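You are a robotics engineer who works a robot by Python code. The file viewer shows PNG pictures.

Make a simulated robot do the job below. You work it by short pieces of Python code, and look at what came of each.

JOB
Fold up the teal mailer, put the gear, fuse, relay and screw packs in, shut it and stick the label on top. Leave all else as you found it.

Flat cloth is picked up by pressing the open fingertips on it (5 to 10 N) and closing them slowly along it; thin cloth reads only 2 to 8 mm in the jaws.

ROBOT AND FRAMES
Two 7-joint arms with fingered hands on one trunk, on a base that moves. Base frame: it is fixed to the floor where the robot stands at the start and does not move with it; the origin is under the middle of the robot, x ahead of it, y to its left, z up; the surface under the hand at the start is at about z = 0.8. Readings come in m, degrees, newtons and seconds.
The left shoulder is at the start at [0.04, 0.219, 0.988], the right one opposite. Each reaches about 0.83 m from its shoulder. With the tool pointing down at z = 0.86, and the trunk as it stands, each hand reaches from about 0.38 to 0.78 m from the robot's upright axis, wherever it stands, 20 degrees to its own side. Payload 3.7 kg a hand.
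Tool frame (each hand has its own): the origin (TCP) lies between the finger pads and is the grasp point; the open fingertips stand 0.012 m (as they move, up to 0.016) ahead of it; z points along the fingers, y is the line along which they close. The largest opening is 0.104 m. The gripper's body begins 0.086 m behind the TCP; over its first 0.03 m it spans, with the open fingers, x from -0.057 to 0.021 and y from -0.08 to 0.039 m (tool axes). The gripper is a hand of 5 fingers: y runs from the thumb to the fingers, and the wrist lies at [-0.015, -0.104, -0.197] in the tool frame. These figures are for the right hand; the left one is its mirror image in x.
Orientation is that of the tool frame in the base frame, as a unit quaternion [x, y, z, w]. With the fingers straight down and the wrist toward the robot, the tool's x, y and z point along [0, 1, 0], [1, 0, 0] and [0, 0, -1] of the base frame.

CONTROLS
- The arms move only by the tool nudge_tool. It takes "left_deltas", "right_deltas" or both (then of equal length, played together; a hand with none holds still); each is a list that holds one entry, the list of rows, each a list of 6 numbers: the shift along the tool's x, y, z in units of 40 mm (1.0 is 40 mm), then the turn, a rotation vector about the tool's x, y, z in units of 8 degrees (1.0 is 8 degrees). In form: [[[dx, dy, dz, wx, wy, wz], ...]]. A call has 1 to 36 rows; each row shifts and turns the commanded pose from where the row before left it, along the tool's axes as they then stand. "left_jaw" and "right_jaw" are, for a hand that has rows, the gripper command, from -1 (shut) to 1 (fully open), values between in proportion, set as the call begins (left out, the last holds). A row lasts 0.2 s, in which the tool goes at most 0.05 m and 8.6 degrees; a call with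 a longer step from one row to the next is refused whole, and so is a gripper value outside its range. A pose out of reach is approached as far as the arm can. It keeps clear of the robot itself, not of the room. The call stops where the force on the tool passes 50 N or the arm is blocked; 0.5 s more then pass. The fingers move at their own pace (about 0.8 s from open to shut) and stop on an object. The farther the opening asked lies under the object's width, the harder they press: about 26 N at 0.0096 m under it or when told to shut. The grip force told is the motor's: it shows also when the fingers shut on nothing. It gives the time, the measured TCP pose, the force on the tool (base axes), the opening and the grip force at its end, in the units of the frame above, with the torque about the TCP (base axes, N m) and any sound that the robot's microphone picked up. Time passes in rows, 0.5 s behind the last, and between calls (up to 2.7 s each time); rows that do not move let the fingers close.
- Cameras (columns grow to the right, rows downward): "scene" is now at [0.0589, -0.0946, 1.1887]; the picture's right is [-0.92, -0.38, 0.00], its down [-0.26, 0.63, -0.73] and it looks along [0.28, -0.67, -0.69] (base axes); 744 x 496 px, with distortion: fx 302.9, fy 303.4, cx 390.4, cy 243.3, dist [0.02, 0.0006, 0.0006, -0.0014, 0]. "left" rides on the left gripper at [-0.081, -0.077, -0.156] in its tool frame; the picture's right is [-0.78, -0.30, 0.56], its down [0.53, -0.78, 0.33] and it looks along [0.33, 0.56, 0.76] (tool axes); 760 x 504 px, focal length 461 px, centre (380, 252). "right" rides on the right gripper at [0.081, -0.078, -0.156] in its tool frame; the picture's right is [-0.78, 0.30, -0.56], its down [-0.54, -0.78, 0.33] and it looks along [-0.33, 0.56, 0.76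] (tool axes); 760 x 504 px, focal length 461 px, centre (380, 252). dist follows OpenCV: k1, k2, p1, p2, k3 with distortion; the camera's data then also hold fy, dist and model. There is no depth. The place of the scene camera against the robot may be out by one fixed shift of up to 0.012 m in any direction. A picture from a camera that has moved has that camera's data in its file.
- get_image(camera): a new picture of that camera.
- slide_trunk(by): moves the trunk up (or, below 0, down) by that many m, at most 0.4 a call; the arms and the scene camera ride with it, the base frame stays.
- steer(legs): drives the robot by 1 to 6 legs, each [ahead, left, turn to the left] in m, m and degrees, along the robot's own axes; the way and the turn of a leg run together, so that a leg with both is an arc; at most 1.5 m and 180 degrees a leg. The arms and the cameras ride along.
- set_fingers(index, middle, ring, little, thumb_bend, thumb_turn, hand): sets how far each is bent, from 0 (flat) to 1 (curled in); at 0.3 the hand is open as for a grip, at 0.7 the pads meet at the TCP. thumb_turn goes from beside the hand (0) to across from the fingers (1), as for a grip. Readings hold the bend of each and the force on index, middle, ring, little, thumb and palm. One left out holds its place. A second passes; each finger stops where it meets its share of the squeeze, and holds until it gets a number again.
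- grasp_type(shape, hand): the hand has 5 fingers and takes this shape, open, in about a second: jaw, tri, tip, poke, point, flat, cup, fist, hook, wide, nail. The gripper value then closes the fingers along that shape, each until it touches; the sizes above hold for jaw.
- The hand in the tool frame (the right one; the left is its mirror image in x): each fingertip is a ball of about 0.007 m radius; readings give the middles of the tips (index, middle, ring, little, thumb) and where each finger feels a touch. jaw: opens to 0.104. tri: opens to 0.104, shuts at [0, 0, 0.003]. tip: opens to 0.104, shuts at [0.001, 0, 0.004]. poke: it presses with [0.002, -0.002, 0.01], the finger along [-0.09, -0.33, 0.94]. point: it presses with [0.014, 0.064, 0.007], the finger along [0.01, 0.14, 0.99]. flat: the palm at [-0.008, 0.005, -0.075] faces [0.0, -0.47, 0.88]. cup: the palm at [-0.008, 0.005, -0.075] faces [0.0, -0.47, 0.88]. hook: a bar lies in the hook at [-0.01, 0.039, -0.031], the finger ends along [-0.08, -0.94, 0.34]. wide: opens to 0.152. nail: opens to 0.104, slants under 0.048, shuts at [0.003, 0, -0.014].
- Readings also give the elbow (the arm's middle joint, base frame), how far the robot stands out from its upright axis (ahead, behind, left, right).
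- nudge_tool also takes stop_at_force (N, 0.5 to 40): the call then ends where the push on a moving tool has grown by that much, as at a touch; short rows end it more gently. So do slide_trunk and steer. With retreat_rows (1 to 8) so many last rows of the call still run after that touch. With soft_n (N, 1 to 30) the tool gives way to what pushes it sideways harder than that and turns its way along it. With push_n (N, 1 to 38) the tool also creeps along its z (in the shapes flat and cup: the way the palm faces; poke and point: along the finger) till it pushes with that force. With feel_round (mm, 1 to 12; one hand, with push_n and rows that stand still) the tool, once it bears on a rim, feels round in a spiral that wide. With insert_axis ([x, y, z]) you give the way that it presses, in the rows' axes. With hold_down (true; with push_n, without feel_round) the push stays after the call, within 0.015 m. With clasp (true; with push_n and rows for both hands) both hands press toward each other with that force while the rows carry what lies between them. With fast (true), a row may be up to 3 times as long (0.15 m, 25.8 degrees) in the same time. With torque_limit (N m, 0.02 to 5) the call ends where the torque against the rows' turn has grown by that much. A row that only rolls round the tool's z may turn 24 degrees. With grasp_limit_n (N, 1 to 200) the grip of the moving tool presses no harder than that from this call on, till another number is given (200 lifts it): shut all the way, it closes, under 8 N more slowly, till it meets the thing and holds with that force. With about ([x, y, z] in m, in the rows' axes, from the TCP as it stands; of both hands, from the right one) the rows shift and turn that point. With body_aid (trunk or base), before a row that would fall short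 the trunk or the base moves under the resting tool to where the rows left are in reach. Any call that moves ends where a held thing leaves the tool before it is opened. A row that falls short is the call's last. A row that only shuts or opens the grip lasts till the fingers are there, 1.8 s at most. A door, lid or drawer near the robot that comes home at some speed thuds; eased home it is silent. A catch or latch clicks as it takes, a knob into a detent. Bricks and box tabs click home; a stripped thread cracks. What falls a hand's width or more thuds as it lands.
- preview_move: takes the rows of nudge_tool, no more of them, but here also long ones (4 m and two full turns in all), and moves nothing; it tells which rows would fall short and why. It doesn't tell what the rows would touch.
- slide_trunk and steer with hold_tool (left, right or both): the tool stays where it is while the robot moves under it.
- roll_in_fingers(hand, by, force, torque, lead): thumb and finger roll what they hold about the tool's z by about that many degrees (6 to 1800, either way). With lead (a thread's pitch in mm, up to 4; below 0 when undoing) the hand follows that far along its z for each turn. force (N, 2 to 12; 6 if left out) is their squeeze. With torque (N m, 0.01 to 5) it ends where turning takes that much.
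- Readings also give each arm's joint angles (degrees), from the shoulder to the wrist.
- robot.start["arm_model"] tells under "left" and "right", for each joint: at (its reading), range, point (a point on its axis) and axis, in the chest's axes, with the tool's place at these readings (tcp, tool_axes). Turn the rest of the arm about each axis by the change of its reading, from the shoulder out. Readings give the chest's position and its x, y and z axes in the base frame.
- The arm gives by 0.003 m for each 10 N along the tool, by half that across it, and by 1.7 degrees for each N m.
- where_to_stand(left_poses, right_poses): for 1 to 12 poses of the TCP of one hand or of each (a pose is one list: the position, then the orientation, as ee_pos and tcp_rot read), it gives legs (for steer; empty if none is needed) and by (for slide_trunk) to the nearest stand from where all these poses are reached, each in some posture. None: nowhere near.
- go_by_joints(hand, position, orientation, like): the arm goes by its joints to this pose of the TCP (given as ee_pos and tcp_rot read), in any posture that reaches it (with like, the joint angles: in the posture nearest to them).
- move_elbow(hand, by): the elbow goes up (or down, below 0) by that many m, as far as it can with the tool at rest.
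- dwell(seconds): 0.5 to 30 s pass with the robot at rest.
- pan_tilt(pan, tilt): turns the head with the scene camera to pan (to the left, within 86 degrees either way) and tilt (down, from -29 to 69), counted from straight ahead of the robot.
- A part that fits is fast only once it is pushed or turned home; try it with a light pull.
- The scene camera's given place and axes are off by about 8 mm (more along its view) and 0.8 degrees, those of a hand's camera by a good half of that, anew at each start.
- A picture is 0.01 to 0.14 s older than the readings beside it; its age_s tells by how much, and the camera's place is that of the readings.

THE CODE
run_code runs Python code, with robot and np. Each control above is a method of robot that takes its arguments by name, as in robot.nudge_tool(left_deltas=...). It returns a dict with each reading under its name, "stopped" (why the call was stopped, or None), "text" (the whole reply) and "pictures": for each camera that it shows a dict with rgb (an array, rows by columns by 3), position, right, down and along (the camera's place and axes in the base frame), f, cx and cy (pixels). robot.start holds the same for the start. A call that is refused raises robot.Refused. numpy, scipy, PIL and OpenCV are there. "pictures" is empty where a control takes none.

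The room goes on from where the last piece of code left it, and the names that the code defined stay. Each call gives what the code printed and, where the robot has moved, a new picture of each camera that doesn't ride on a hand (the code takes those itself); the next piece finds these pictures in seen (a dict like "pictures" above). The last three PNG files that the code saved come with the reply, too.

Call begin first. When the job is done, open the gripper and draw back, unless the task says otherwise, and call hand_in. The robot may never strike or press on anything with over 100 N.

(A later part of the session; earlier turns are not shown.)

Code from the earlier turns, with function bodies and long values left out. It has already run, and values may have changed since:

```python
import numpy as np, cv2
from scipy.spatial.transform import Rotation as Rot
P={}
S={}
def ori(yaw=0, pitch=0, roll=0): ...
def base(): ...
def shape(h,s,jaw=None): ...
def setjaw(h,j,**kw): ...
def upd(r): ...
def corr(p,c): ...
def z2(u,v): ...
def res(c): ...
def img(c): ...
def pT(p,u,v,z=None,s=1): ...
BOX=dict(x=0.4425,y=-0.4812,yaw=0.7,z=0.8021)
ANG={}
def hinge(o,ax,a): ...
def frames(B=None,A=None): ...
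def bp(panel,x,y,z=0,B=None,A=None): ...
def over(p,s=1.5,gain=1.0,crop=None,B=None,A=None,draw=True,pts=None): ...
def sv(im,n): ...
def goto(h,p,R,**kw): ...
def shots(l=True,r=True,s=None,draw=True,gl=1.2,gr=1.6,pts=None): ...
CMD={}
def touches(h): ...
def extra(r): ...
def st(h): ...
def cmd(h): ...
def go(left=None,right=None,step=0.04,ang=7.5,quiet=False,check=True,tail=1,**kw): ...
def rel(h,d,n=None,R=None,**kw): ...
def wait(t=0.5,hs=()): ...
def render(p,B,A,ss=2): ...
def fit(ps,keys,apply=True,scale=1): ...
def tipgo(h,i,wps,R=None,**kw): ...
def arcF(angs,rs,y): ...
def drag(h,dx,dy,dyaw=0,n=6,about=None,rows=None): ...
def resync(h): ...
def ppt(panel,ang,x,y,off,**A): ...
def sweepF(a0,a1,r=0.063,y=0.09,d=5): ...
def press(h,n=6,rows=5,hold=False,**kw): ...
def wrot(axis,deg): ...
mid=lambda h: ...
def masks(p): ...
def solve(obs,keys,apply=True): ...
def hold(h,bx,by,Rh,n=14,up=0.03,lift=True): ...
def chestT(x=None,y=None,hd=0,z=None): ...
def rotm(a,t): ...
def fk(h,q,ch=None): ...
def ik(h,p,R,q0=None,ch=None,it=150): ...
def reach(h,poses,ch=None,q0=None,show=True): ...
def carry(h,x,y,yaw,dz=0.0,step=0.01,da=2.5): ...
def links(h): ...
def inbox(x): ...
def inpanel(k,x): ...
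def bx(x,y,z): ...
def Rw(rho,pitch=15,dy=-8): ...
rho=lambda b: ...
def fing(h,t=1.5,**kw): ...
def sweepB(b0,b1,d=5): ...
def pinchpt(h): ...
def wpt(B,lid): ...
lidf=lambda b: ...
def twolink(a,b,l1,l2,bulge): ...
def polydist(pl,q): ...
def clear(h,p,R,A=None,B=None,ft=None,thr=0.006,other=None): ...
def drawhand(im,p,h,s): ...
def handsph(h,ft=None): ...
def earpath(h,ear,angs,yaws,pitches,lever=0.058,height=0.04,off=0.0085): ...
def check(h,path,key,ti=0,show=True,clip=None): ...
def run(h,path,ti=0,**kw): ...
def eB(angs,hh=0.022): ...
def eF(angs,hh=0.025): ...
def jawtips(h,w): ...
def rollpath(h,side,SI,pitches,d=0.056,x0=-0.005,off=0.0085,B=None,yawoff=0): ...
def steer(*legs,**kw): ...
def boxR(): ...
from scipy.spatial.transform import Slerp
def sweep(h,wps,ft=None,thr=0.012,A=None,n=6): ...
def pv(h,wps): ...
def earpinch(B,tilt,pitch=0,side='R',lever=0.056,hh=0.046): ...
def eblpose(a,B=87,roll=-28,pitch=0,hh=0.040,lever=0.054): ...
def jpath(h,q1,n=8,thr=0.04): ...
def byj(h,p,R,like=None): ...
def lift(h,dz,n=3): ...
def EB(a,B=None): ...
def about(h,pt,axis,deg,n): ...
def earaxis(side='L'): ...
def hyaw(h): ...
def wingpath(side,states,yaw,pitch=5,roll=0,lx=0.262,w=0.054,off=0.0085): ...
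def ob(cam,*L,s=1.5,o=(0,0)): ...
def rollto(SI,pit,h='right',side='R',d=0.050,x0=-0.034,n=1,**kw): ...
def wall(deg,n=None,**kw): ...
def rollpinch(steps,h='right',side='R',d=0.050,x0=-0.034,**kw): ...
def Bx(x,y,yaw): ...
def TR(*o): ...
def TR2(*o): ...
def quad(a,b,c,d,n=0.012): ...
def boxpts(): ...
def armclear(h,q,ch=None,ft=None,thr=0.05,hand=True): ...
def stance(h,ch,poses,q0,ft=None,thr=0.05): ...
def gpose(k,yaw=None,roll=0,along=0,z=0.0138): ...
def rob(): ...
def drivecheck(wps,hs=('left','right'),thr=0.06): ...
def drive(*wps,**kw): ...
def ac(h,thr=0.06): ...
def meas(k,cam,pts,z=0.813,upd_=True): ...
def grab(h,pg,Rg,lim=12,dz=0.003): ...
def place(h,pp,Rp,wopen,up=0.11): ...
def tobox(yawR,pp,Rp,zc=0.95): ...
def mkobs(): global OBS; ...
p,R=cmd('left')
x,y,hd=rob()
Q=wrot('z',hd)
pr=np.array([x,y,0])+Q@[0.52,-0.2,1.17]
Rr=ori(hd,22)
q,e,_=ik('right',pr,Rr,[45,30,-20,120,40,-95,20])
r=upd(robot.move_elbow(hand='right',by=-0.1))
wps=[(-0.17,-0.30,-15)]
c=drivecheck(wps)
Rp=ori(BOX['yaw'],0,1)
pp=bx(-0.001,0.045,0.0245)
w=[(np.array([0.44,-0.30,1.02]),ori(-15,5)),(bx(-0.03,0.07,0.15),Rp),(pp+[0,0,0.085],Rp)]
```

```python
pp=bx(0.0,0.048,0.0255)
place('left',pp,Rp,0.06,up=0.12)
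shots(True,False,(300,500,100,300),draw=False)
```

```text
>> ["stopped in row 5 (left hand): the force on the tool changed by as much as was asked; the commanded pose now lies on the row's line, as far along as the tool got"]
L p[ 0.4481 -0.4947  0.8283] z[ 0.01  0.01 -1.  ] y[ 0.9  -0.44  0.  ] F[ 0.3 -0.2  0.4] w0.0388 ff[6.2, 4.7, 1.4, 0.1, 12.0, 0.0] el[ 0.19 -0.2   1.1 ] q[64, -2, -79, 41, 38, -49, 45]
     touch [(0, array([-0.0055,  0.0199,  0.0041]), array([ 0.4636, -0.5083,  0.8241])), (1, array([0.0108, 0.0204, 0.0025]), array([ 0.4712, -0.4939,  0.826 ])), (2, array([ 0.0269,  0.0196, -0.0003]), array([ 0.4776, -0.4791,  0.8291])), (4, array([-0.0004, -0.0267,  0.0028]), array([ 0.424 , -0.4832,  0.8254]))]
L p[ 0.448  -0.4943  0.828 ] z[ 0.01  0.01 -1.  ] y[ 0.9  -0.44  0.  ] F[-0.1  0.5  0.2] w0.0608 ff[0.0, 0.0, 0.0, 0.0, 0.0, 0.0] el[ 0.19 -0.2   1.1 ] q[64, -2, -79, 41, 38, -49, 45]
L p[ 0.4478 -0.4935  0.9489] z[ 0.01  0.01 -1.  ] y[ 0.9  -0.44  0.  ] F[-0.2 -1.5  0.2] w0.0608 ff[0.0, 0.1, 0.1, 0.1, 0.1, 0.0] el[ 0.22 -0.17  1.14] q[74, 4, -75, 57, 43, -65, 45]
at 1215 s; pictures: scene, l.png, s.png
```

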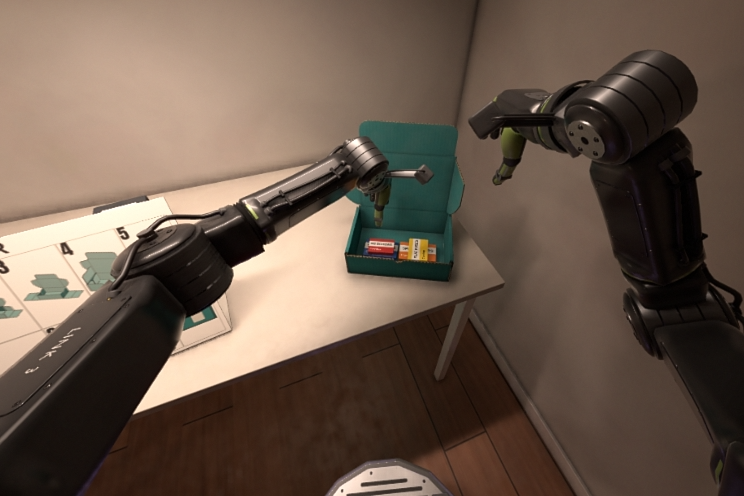

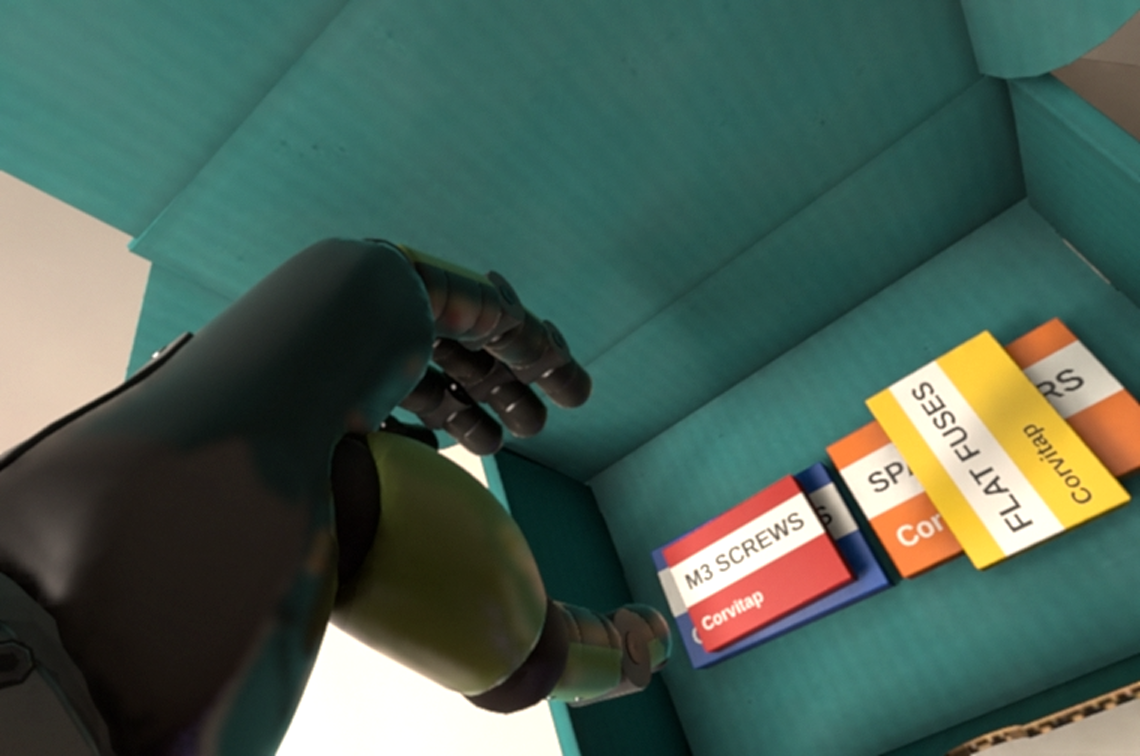

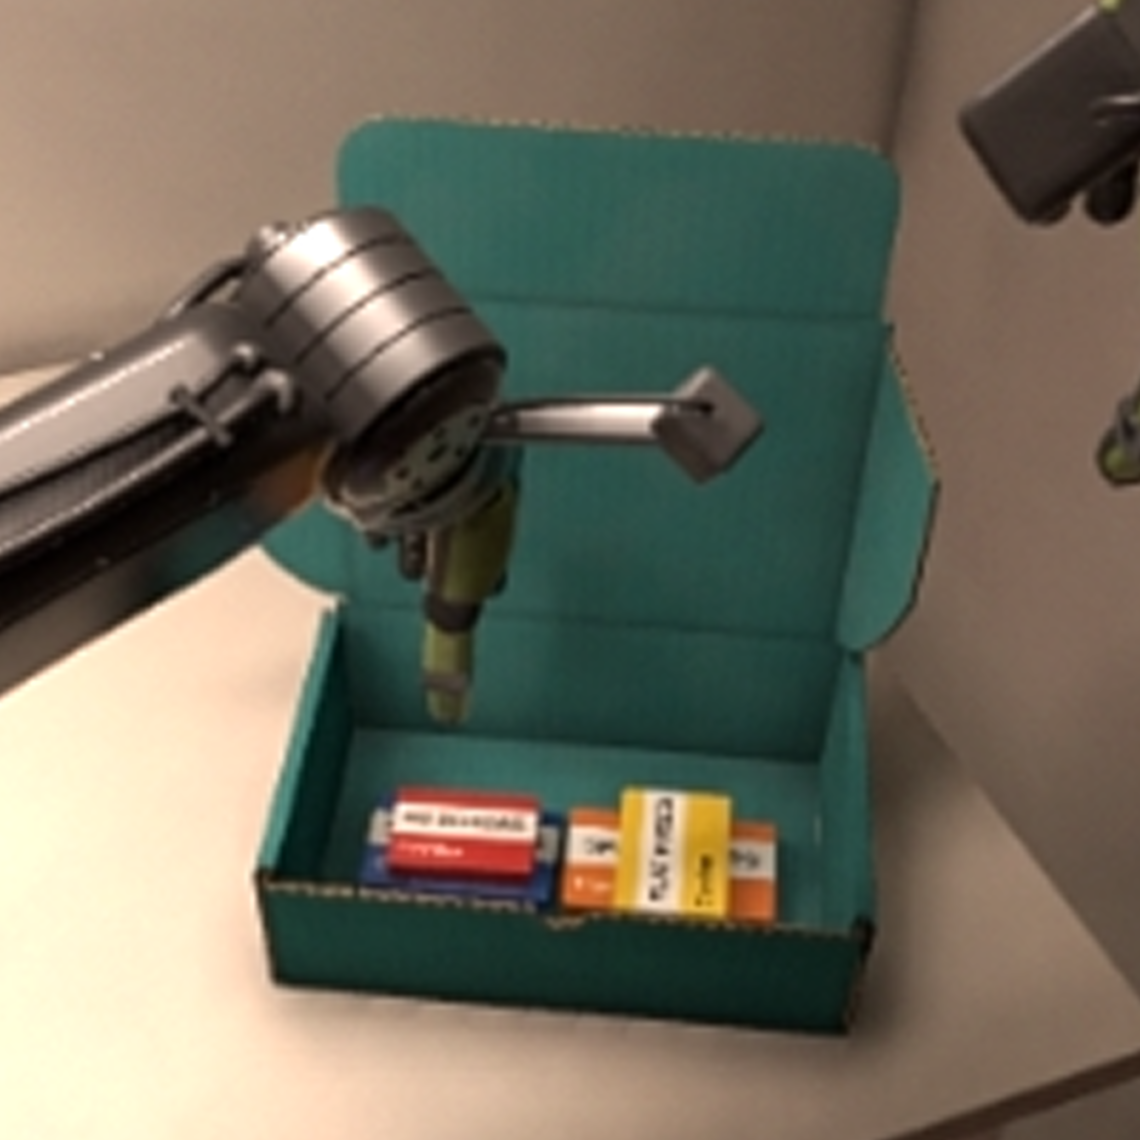

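```python
w=[(bx(-0.09,0.12,0.2),ori(BOX['yaw'],10)),(bx(-0.13,0.22,0.32),ori(BOX['yaw'],22))]
print(pv('left',w),sweep('left',w,thr=0.02));go(left=w);ac('left',0.08)
wps=[(-0.14,-0.26,-26)];c=drivecheck(wps);print(c)
assert not c or min(c.values())>30
drive(*wps);upd(robot.pan_tilt(pan=0,tilt=45))
shape('right','point');wait(0.5);PT_R=np.array(S['right_fingertips']);print(PT_R)
def hs(h,ang,tilt=10):
    sy=1 if h=='left' else -1;a=np.radians(ang)
    y=np.array([np.cos(a),sy*np.sin(a),0]);z=np.array([np.sin(a),-sy*np.cos(a),0]);t=np.radians(tilt)
    z=z*np.cos(t)+np.array([0,0,-1])*np.sin(t)
    return boxR()@np.c_[np.cross(y,z),y,z]
def wpinch(w,lid=-2,s=0.102,d=0.053,ang=None):
    ang=26+w*0.44 if ang is None else ang
    R=hs('left',ang);return ppt('wL',w,0.161+s,0.1135+d,0,lid=lid)-R@[0,0,0.003],R
for yw in (60,75):
    Rh=ori(BOX['yaw']+yw,12);th=bx(-0.055,0.0,0.0095);ph=th-Rh@PT_R[0];print(yw,clear('right',ph,Rh,thr=0.02))
ch=chestT();ch=(ch[0]-[0,0,0.06],ch[1])
stance('right',ch,[(ph,Rh)],S['right_joint angles'],thr=0.03)
q=[30,20,-30,100,20,-30,-60]
for w_ in (0,20,45,70,97):
    p,R=wpinch(w_);q=stance('left',ch,[(p,R)],q,jawtips('left',0.003),thr=0.0)
    print('      ',w_,clear('left',p,R,{'wL':w_},ft=jawtips('left',0.003),thr=0.012,other=(ph,Rh)),{k:v for k,v in armclear('left',q,ch,thr=0.1).items() if 'box' not in k})
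shots(False,False,(250,500,80,330))
```

```text
every row is in reach {}
L p[ 0.4069 -0.2845  1.1199] err[-0.4 -2.2 -2.2] z[ 0.34 -0.16 -0.93] y[ 0.84 -0.4   0.37] F[-0.1  0.1  0.5] w0.0609 ff[0.0, 0.0, 0.0, 0.0, 0.0, 0.0] el[0.18 0.08 1.19] q[74, 51, -64, 118, 40, -70, 56]
   arm left {}
{}
base [-0.1382 -0.2603] -26.400000000000002 chest z 1.2328 [0.609, 0.288, 0.528, 0.45]
[[ 0.0133  0.0627  0.0003]
 [-0.0104 -0.0082 -0.0577]
 [-0.0243 -0.0092 -0.0636]
 [-0.0366 -0.008  -0.0668]
 [ 0.0184  0.0312 -0.0265]]
60 {'th/base': 15, 'f0/base': 1, 'f1/base': 19, 'f2/F': 14, 'th/F': -9, 'f0/F': 2, 'palm/F': -4, 'thenar/F': -9, 'f1/F': 3, 'palm/eFR': 14, 'thenar/eFR': 14, 'f3/eFR': 13, 'palm/SR': 14, 'thenar/SR': 17, 'palm/rR': 10, 'thenar/rR': 13, 'f2/IR': 20, 'palm/IR': 10, 'thenar/IR': 13, 'f3/IR': 14, 'table:f0': 4}
75 {'th/base': 15, 'f0/base': 1, 'f1/base': 19, 'th/F': -4, 'f0/F': 13, 'palm/F': 10, 'thenar/F': -7, 'f2/eFR': 19, 'th/eFR': 19, 'palm/eFR': 14, 'thenar/eFR': 4, 'f3/eFR': 15, 'palm/SR': 14, 'thenar/SR': 7, 'palm/rR': 12, 'thenar/rR': 1, 'th/IR': 17, 'palm/IR': 12, 'thenar/IR': 1, 'f3/IR': 18, 'table:f0': 4}
  err0.000 [ 47  18 -40  59  82 -65 -63] sh [-0.2  -0.47  1.17] el [-0.02 -0.65  0.98] wr [ 0.27 -0.69  0.97] {'hand/box': -5}
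  err0.000 [ 42  -1  18  65  51 -48  22] sh [-0.   -0.08  1.17] el [ 0.2  -0.18  0.95] wr [ 0.48 -0.23  1.  ] {}
       0 {'f2/wL': -1, 'th/wL': 1, 'f0/wL': 0, 'f3/wL': 2, 'f1/wL': 0} {'fore/card': 70, 'wrist/card': 85}
  err0.000 [ 35  -7  18  78  37 -44  33] sh [-0.   -0.08  1.17] el [ 0.16 -0.19  0.92] wr [ 0.43 -0.24  1.  ] {}
       20 {'f2/wL': 1, 'th/wL': 2, 'f0/wL': 0, 'f3/wL': 4, 'f1/wL': 0} {'fore/card': 93, 'wrist/card': 95, 'fore/table': 90}
  err0.000 [ 29 -19  20  89  17 -39  42] sh [-0.   -0.08  1.17] el [ 0.1  -0.23  0.92] wr [ 0.38 -0.27  1.01] {}
       45 {'f2/wL': 3, 'th/wL': 2, 'f0/wL': 0, 'f3/wL': 6, 'f1/wL': 1} {}
  err0.000 [ 24 -21   9  93 -14 -31  74] sh [-0.   -0.08  1.17] el [ 0.07 -0.24  0.91] wr [ 0.33 -0.32  1.01] {}
       70 {'f2/wL': 4, 'th/wL': 2, 'f0/wL': -1, 'f3/wL': 9, 'f1/wL': 1} {}
  err0.000 [ 23 -21  -4  89 -55 -37 116] sh [-0.   -0.08  1.17] el [ 0.07 -0.24  0.91] wr [ 0.3  -0.38  1.01] {}
       97 {'f2/wL': 4, 'th/wL': 0, 'f0/wL': -2, 'f3/wL': 12, 'f1/wL': 0} {}
at 1223 s; pictures: scene, s.png
```

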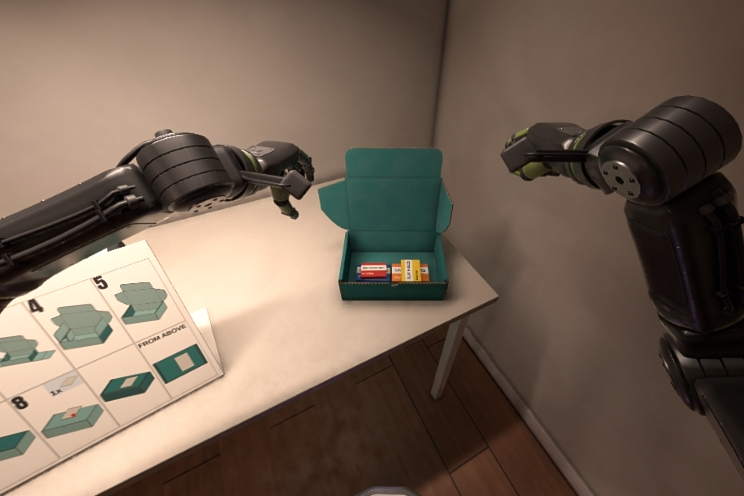

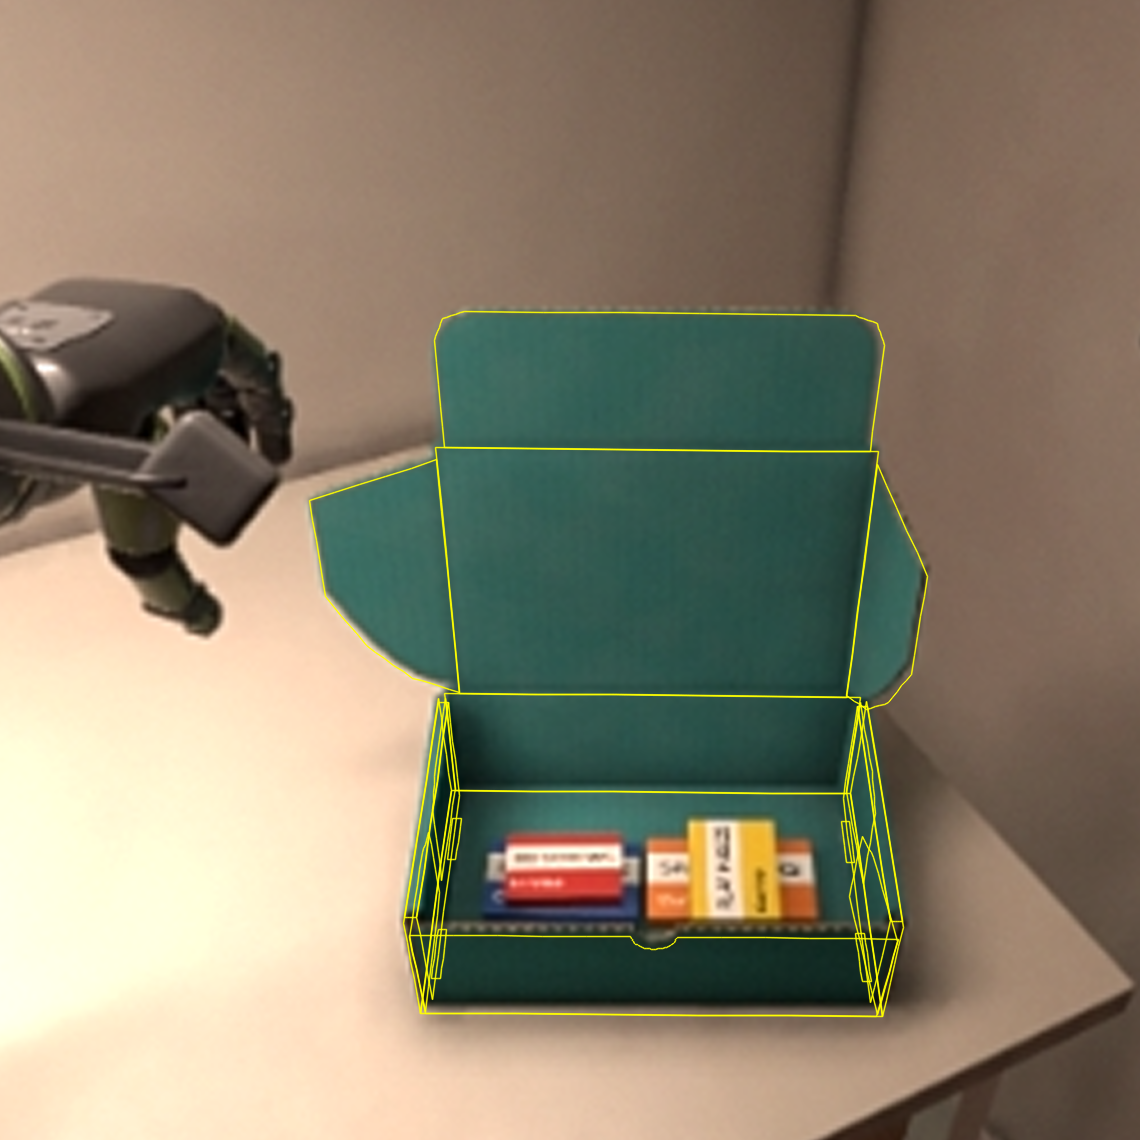

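```python
BOX['x']+=0.002
for yw,pt in ((25,0),(35,0),(35,-6)):
    Rh=ori(BOX['yaw']+yw,pt);th=bx(0.053,0.008,0.0095);ph=th-Rh@PT_R[0];print(yw,pt,clear('right',ph,Rh,thr=0.02),inbox(ph+Rh@PT_R[4]))
Rh=ori(BOX['yaw']+35,-3);ph=th-Rh@PT_R[0]
for w_ in (45,70,97):
    p,R=wpinch(w_);print(w_,clear('left',p,R,{'wL':w_},ft=jawtips('left',0.003),thr=0.0,other=(ph,Rh)))
w=[(bx(-0.08,-0.08,0.24),ori(BOX['yaw']+25,10)),(ph+[0,0,0.10],Rh),(ph+[0,0,0.012],Rh)]
print(pv('right',w),sweep('right',w,thr=0.015))
stance('right',chestT(),w,S['right_joint angles'],thr=0.02)
```

```text
25 0 {'f0/base': 1, 'table:f0': 4} [ 0.0223 -0.0007  0.0363]
35 0 {'f0/base': 1, 'palm/B': 19, 'palm/lid': 18, 'table:f0': 4} [ 0.0243 -0.0059  0.0363]
35 -6 {'f0/base': 1, 'f0/B': 19, 'palm/B': 14, 'f3/B': 19, 'f2/lid': 20, 'palm/lid': 12, 'f3/lid': 17, 'table:f0': 4} [ 0.0267 -0.0042  0.0394]
45 {'f0/wL': 0}
70 {'f0/wL': -1}
97 {'f0/wL': -2, 'f1/wL': 0}
every row is in reach {'f0/base': (13, 2)}
  err0.000 [ 48  23 -35 106  35 -84  20] sh [-0.2  -0.47  1.23] el [-0.04 -0.67  1.05] wr [ 0.19 -0.59  1.22] {}
  err0.000 [ 58   7 -43  56  43 -67  -6] sh [-0.2  -0.47  1.23] el [ 0.04 -0.61  1.08] wr [ 0.33 -0.61  1.12] {}
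  err0.000 [ 54   3 -44  43  43 -54 -12] sh [-0.2  -0.47  1.23] el [ 0.04 -0.59  1.06] wr [ 0.33 -0.61  1.03] {'hand/box': 15}
at 1223 s; pictures: scene
```

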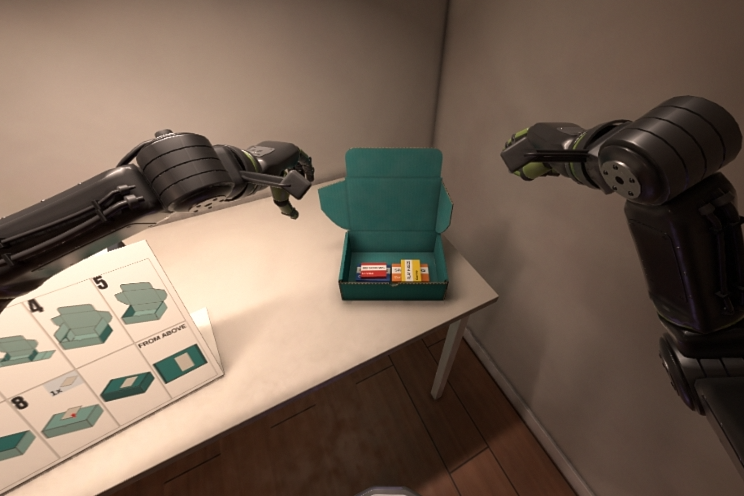

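```python
r=upd(robot.slide_trunk(by=-0.06));extra(r);CMD.clear();st('left');st('right')
Rh=ori(BOX['yaw']+28,2);th=bx(0.052,0.008,0.0095);ph=th-Rh@PT_R[0]
w=[(bx(-0.08,-0.08,0.24),ori(BOX['yaw']+22,10)),(ph+[0,0,0.10],Rh),(ph+[0,0,0.012],Rh)]
print(pv('right',w),sweep('right',w,thr=0.015))
go(right=w)
p0,R0_=wpinch(0);pre=p0-R0_[:,2]*0.05
pc,Rc=cmd('left');Rm=Slerp([0,1],Rot.from_matrix([Rc,R0_]))(0.5).as_matrix()
w=[(bx(0.0,0.21,0.24),Rm),(pre,R0_)]
print(pv('left',w+[(p0,R0_)]),sweep('left',w+[(p0,R0_)],ft=jawtips('left',0.045),thr=0.015))
stance('left',chestT(),w,S['left_joint angles'],thr=0.09)
```

```text
L p[ 0.4312 -0.3559  1.0601] z[ 0.3  -0.23 -0.93] y[ 0.74 -0.56  0.37] F[-1.4 -0.2  0.7] w0.0609 ff[0.0, 0.1, 0.0, 0.0, 0.1, 0.1] el[0.28 0.05 1.13] q[75, 51, -65, 118, 40, -70, 56]
R p[ 0.2392 -0.6629  1.111 ] z[ 0.33 -0.16 -0.93] y[ 0.83 -0.41  0.37] F[0.7 0.2 0.3] w0.0001 ff[0.0, 0.0, 0.0, 0.0, 0.0, 0.0] el[-0.06 -0.72  1.03] q[54, 31, -24, 125, 27, -105, 37]
every row is in reach {'f0/base': (13, 2)}
R p[ 0.4176 -0.568   0.8207] err[-1.   0.1 -1. ] z[ 0.03 -0.   -1.  ] y[1.   0.03 0.03] F[ 0.3 -0.1 -0.3] w0.0001 ff[0.1, 0.0, 0.1, 0.0, 0.0, 0.0] el[ 0.01 -0.61  0.98] q[50, 8, -42, 63, 32, -61, 5]
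every row is in reach {'f0/wL': (13, 2), 'f1/wL': (15, 2)}
  err0.000 [ 61  55 -56  96  56 -35  64] sh [-0.   -0.07  1.17] el [0.27 0.07 1.09] wr [ 0.42 -0.17  1.14] {'fore/card': 73, 'wrist/card': 79, 'hand/box': 74}
  err0.000 [ 50  41 -49  70 102 -12  39] sh [-0.   -0.07  1.17] el [0.26 0.01 1.02] wr [ 0.48 -0.18  1.01] {'fore/card': -4, 'elbow/card': 88, 'wrist/card': 37, 'hand/box': 38}
at 1228 s; pictures: scene
```

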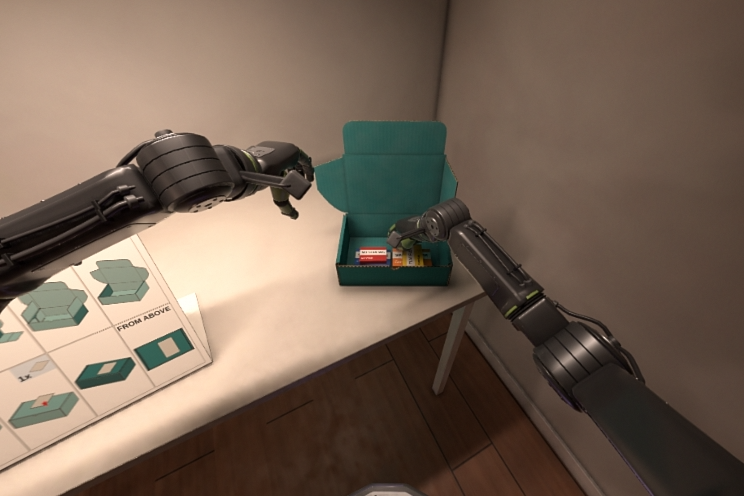

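```python
def wpinch(w,lid=-2,s=0.105,d=0.052,ang=None,tilt=48):
    ang=28+w*0.42 if ang is None else ang
    R=hs('left',ang,tilt);return ppt('wL',w,0.161+s,0.1135+d,0,lid=lid)-R@[0,0,0.003],R
p0,R0_=wpinch(0);pre=p0-R0_[:,2]*0.045
q=stance('left',chestT(),[(pre,R0_)],S['left_joint angles'],thr=0.1)
for w_ in (0,20,45,70,97):
    p,R=wpinch(w_);q=stance('left',chestT(),[(p,R)],q,jawtips('left',0.003),thr=0.0)
    print('      ',w_,clear('left',p,R,{'wL':w_},ft=jawtips('left',0.003),thr=0.012),{k:v for k,v in armclear('left',q,thr=0.1).items() if 'box' not in k})
w=[(pre,R0_)]
print(pv('left',w+[(p0,R0_)]+[wpinch(x) for x in (20,45,70,97)]),sweep('left',w+[(p0,R0_)],ft=jawtips('left',0.045),thr=0.015))
```

```text
err0.000 [ 69  35 -55  73  51 -54  75] sh [-0.   -0.07  1.17] el [ 0.3  -0.04  1.09] wr [ 0.48 -0.26  1.16] {'fore/card': 79, 'elbow/card': 93, 'hand/box': 26}
  err0.000 [ 68  30 -57  67  47 -50  76] sh [-0.   -0.07  1.17] el [ 0.3  -0.06  1.07] wr [ 0.48 -0.29  1.12] {'hand/box': 0}
       0 {'f2/wL': -1, 'th/wL': 1, 'f0/wL': 1, 'f1/wL': -4} {'fore/card': 82, 'elbow/card': 91}
  err0.000 [ 66  31 -57  77  35 -58  93] sh [-0.   -0.07  1.17] el [ 0.29 -0.05  1.07] wr [ 0.44 -0.3   1.13] {'hand/box': -3}
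       20 {'f2/wL': -1, 'th/wL': 2, 'f0/wL': 1, 'f1/wL': -2} {'fore/card': 94, 'elbow/card': 89}
  err0.000 [ 64  29 -58  84  23 -71 109] sh [-0.   -0.07  1.17] el [ 0.29 -0.07  1.06] wr [ 0.4  -0.33  1.13] {}
       45 {'f2/wL': 2, 'th/wL': 2, 'f0/wL': 0, 'f1/wL': 0} {'elbow/card': 88}
  err0.000 [ 65  24 -59  86  15 -83 120] sh [-0.   -0.07  1.17] el [ 0.29 -0.1   1.05] wr [ 0.36 -0.37  1.13] {}
       70 {'f2/wL': 6, 'th/wL': 2, 'f0/wL': -1, 'f1/wL': 2} {'elbow/card': 92}
  err0.000 [ 66  15 -61  80   9 -94 129] sh [-0.   -0.07  1.17] el [ 0.28 -0.15  1.05] wr [ 0.34 -0.42  1.13] {}
       97 {'f2/wL': 11, 'th/wL': 0, 'f0/wL': -3, 'f1/wL': 3} {}
every row is in reach {'f0/wL': (11, 1), 'f1/wL': (13, 1)}
at 1228 s; pictures: scene
```

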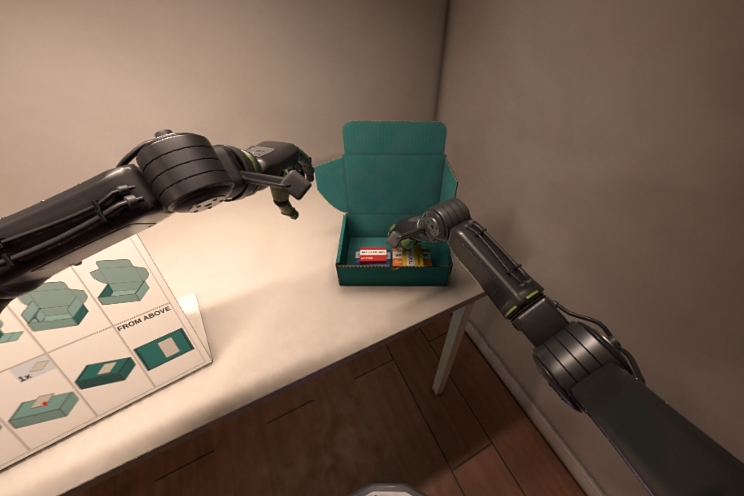

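```python
go(left=[(pre,R0_)],left_jaw=2*0.05/0.104-1);ac('left',0.1)
rel('right',[0,0,-0.009],2,quiet=True)
press('right',14,6,hold=True)
go(left=[(p0,R0_,5)],stop_at_force=3)
shots(True,False,(250,500,80,330))
```

```text
L p[ 0.5874 -0.3989  1.0213] err[ 0.4 -1.5  0. ] z[ 0.02 -0.67 -0.74] y[ 1.    0.04 -0.  ] F[ 0.4 -0.6 -1.4] w0.0497 ff[0.0, 0.0, 0.0, 0.0, 0.0, 0.0] el[ 0.3  -0.04  1.09] q[69, 36, -54, 74, 50, -55, 75]
   arm left {'fore/card': 77, 'elbow/card': 90, 'hand/box': 24}
R p[ 0.4234 -0.5677  0.8033] z[ 0.07  0.01 -1.  ] y[1.   0.04 0.07] F[-3.8 -0.8 11.4] w0.0961 ff[8.4, 2.6, 0.0, 0.1, 0.4, 0.1] el[ 0.01 -0.6   0.98] q[49, 7, -42, 60, 33, -56, 3]
     touch [(0, array([0.0162, 0.0659, 0.0043]), array([ 0.4886, -0.5486,  0.8034])), (1, array([-0.0098,  0.0202, -0.0229]), array([ 0.4425, -0.5767,  0.8274])), (4, array([ 0.0094, -0.0002, -0.0263]), array([ 0.4211, -0.5585,  0.8296]))]
L p[ 0.5886 -0.4286  0.9885] err[ 0.4 -1.1  0.7] z[ 0.03 -0.67 -0.75] y[1.   0.04 0.  ] F[-0.1  0.4  0.6] w0.0497 ff[0.1, 0.0, 0.1, 0.1, 0.1, 0.1] el[ 0.3  -0.06  1.07] q[67, 30, -55, 68, 47, -51, 76]
at 1237 s; pictures: scene, l.png, s.png
```

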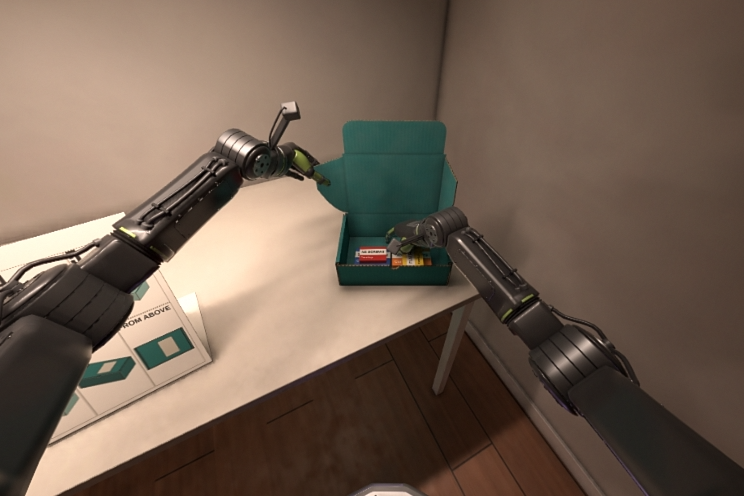

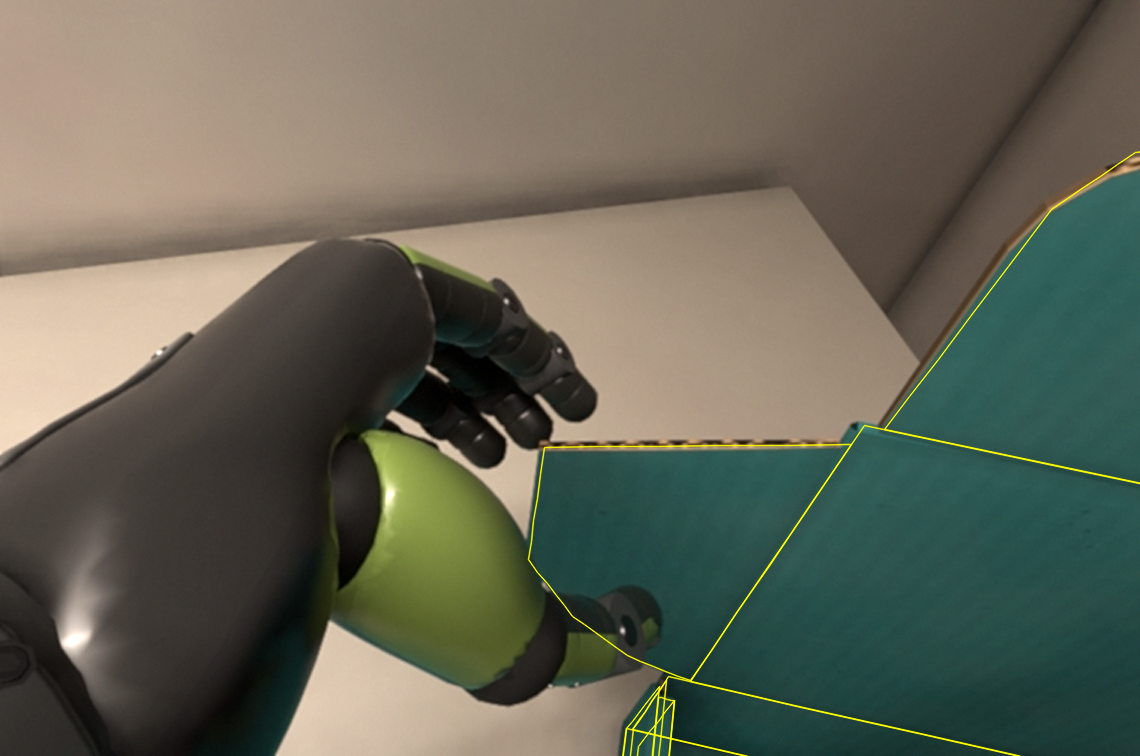

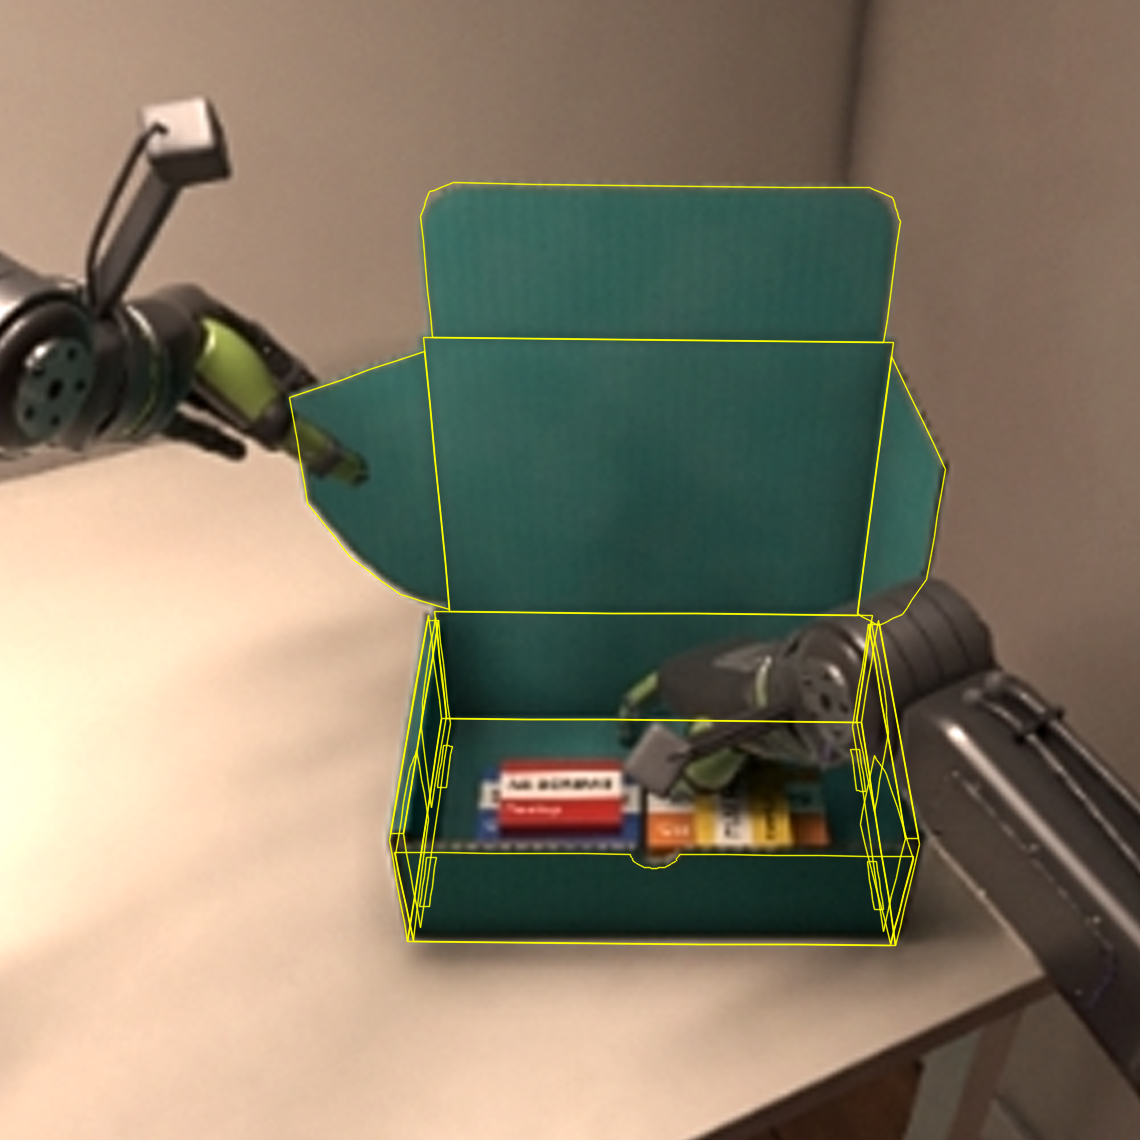

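```python
setjaw('left',-1,grasp_limit_n=10);wait(0.4,['left'])
r=go(left=[wpinch(w_,lid=l_)+(2,) for w_,l_ in ((5,1),(12,4),(20,5),(30,5),(40,4),(50,3))],stop_at_force=9)
ANG['wL']=50;ANG['lid']=3;st('right')
shots(True,False,(250,500,80,330))
```

```text
Traceback (most recent call last):
  File "code218", line 2, in <module>
    setjaw('left',-1,grasp_limit_n=10);wait(0.4,['left'])
                                       ~~~~^^^^^^^^^^^^^^
  File "code16", line 55, in wait
    r=upd(robot.dwell(seconds=t));extra(r)
          ~~~~~~~~~~~^^^^^^^^^^^
Refused: 0.4 is not a number from 0.5 to 30
at 1239 s; pictures: scene
```

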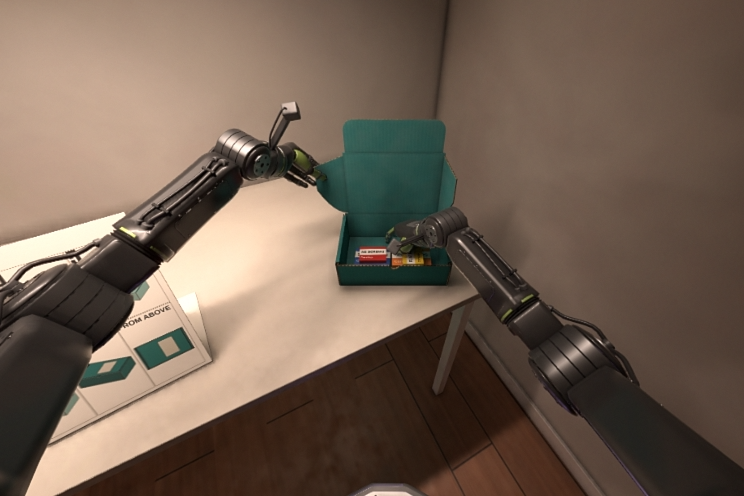

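```python
wait(0.5,['left'])
r=go(left=[wpinch(w_,lid=l_)+(2,) for w_,l_ in ((5,1),(12,4),(20,5),(30,5),(40,4),(50,3))],stop_at_force=9)
ANG['wL']=50;ANG['lid']=3;st('right')
shots(True,False,(250,500,80,330))
```

```text
L p[ 0.5884 -0.4287  0.9885] err[ 0.2 -1.2  0.7] z[ 0.03 -0.67 -0.75] y[1.   0.04 0.01] F[ 0.1  0.4 -0.1] w0.0 ff[2.9, 3.5, 4.3, 0.0, 8.6, 0.0] el[ 0.3  -0.06  1.08] q[67, 30, -55, 68, 47, -50, 75]
     touch [(0, array([-0.0048, -0.0026,  0.0009]), array([ 0.5859, -0.433 ,  0.991 ])), (1, array([0.0123, 0.0009, 0.0026]), array([ 0.5891, -0.4212,  0.9784])), (2, array([0.0258, 0.001 , 0.0071]), array([ 0.589 , -0.4142,  0.966 ])), (4, array([-0.0009, -0.0057,  0.0049]), array([ 0.5828, -0.4328,  0.9854]))]
L p[ 0.5349 -0.422   0.9885] err[-0.4  1.1  0.3] z[ 0.26 -0.61 -0.74] y[0.92 0.39 0.  ] F[ 2.1  2.  -0.1] w0.0 ff[5.3, 3.0, 1.9, 0.0, 6.6, 0.0] el[ 0.29 -0.07  1.05] q[63, 29, -57, 88, 21, -75, 111]
     touch [(0, array([-0.0071,  0.0001,  0.0038]), array([ 0.5381, -0.4291,  0.9904])), (1, array([ 0.0104, -0.001 ,  0.0043]), array([ 0.5321, -0.4179,  0.9783])), (2, array([ 0.0239, -0.0009,  0.0046]), array([ 0.5283, -0.4088,  0.9691])), (4, array([-0.0012, -0.0029,  0.0017]), array([ 0.5331, -0.425 ,  0.988 ]))]
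R p[ 0.426  -0.5674  0.8027] z[ 0.08  0.01 -1.  ] y[1.   0.04 0.08] F[-4.2 -0.4 14.1] w0.0 ff[13.4, 0.8, 0.0, 0.1, 0.1, 0.0] el[ 0.01 -0.6   0.98] q[49, 6, -42, 59, 33, -55, 3]
     touch [(0, array([0.0151, 0.0649, 0.0049]), array([ 0.4903, -0.5496,  0.8029])), (1, array([-0.0102,  0.02  , -0.0236]), array([ 0.4445, -0.5769,  0.8277]))]
at 1242 s; pictures: scene, l.png, s.png
```

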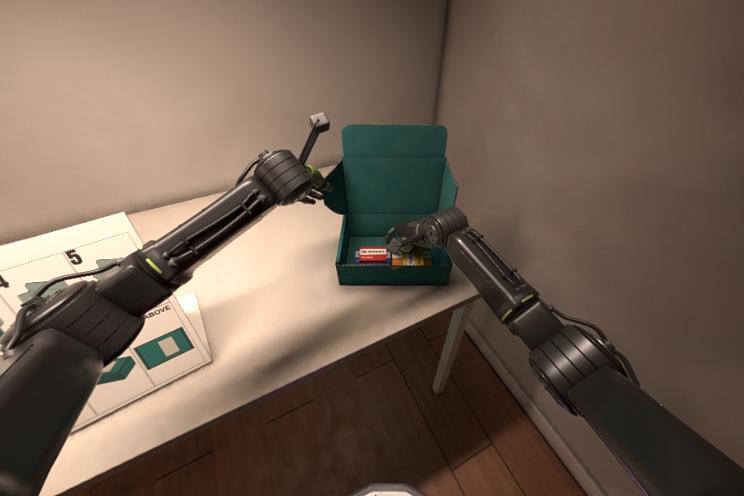

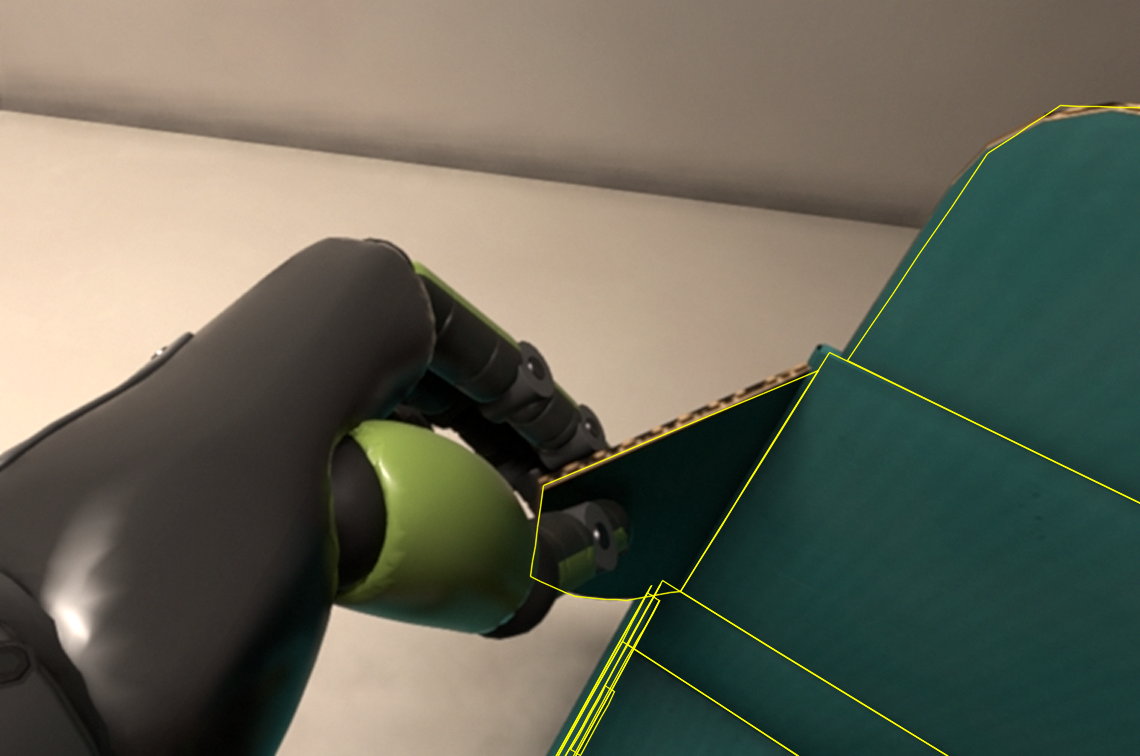

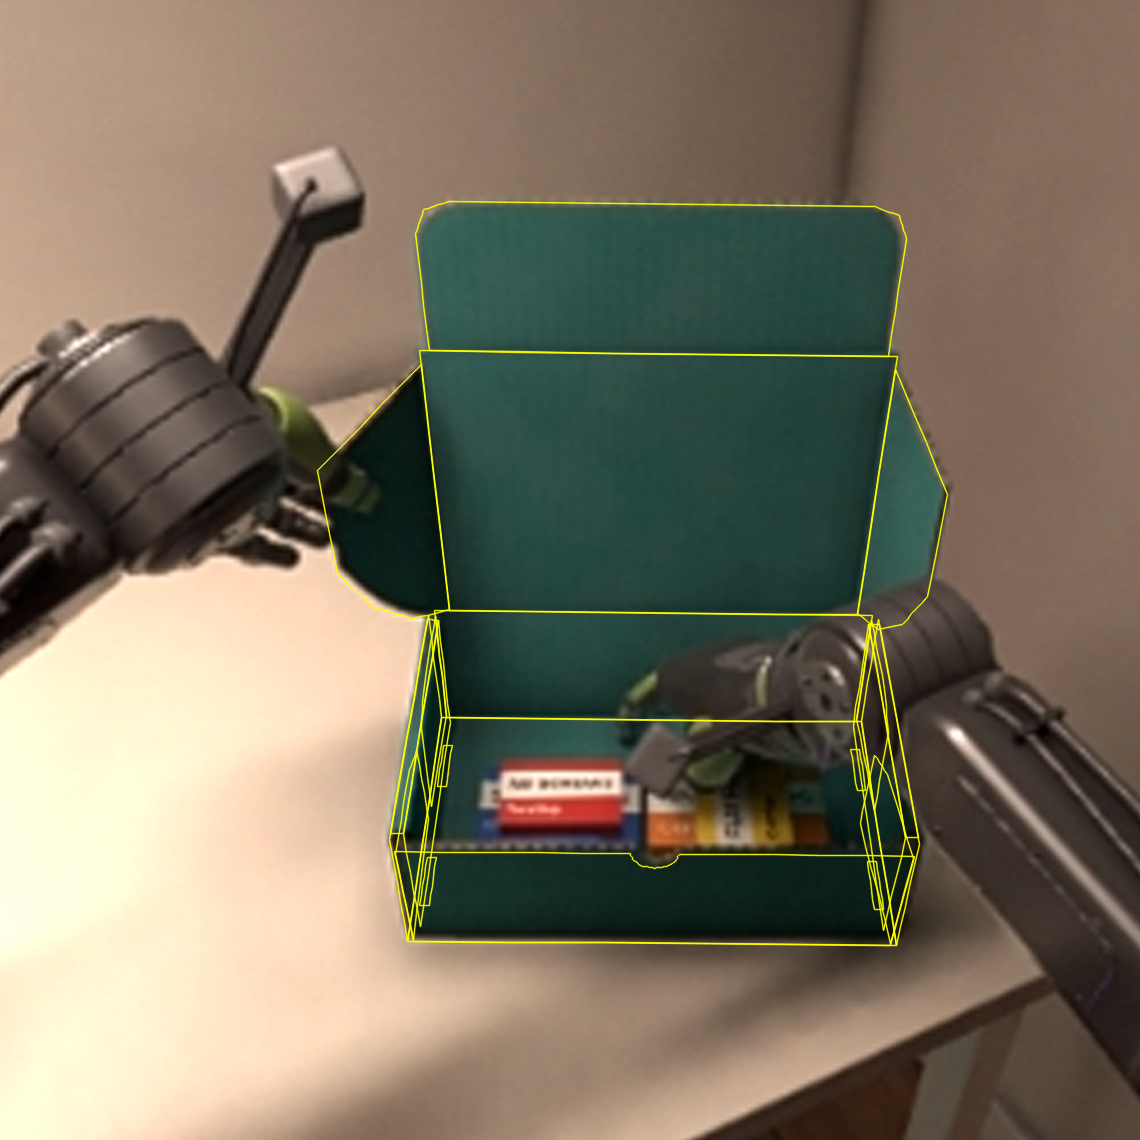

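```python
r=go(left=[wpinch(w_,lid=l_)+(2,) for w_,l_ in ((60,2),(70,1),(80,0),(90,0),(98,0))],stop_at_force=9)
ANG['wL']=98;ANG['lid']=0
P['a']=img('left');sv(over(P['a'],gain=1.2),'a.png')
go(left=[wpinch(w_,lid=0)+(2,) for w_ in (88,78,70)],quiet=True);st('left')
setjaw('left',2*0.05/0.104-1,grasp_limit_n=200);ANG['wL']=70
p,R=cmd('left');go(left=[(p-R[:,2]*0.05,R,4)])
shots(True,False,(250,500,80,330))
```

```text
L p[ 0.5119 -0.4552  0.9912] err[0.4 2.2 0.4] z[ 0.47 -0.48 -0.74] y[0.72 0.69 0.  ] F[ 1.6  3.5 -1.1] w0.0001 ff[10.7, 1.6, 0.0, 0.0, 7.9, 0.0] el[ 0.28 -0.15  1.05] q[65, 15, -60, 81, 8, -96, 129]
     touch [(0, array([-0.0076,  0.0057,  0.0059]), array([ 0.5227, -0.4581,  0.9919])), (1, array([ 0.0091, -0.0021,  0.0039]), array([ 0.5075, -0.4537,  0.9822])), (4, array([ 0.    , -0.0034,  0.0013]), array([ 0.5101, -0.4582,  0.9902]))]
L p[ 0.5244 -0.4362  0.9913] err[-0.6 -0.4  0.7] z[ 0.35 -0.56 -0.75] y[0.85 0.53 0.  ] F[ 0.4  1.8 -0.1] w0.0 ff[7.3, 1.8, 0.1, 0.0, 7.5, 0.1] el[ 0.29 -0.1   1.05] q[63, 24, -58, 87, 14, -84, 119]
     touch [(0, array([-0.0061,  0.0013,  0.0048]), array([ 0.5296, -0.4421,  0.9918])), (1, array([ 0.0094, -0.0015,  0.0046]), array([ 0.5211, -0.4336,  0.9816])), (4, array([ 0.0007, -0.0029,  0.0022]), array([ 0.5225, -0.4386,  0.9892]))]
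L p[ 0.5061 -0.408   1.0265] err[-1.5 -0.7 -1.3] z[ 0.35 -0.56 -0.75] y[0.85 0.53 0.  ] F[ 0.3  0.6 -0.1] w0.0494 ff[0.0, 0.1, 0.0, 0.0, 0.2, 0.1] el[ 0.29 -0.07  1.06] q[64, 28, -56, 96, 18, -91, 119]
at 1250 s; pictures: scene, a.png, l.png, s.png
```

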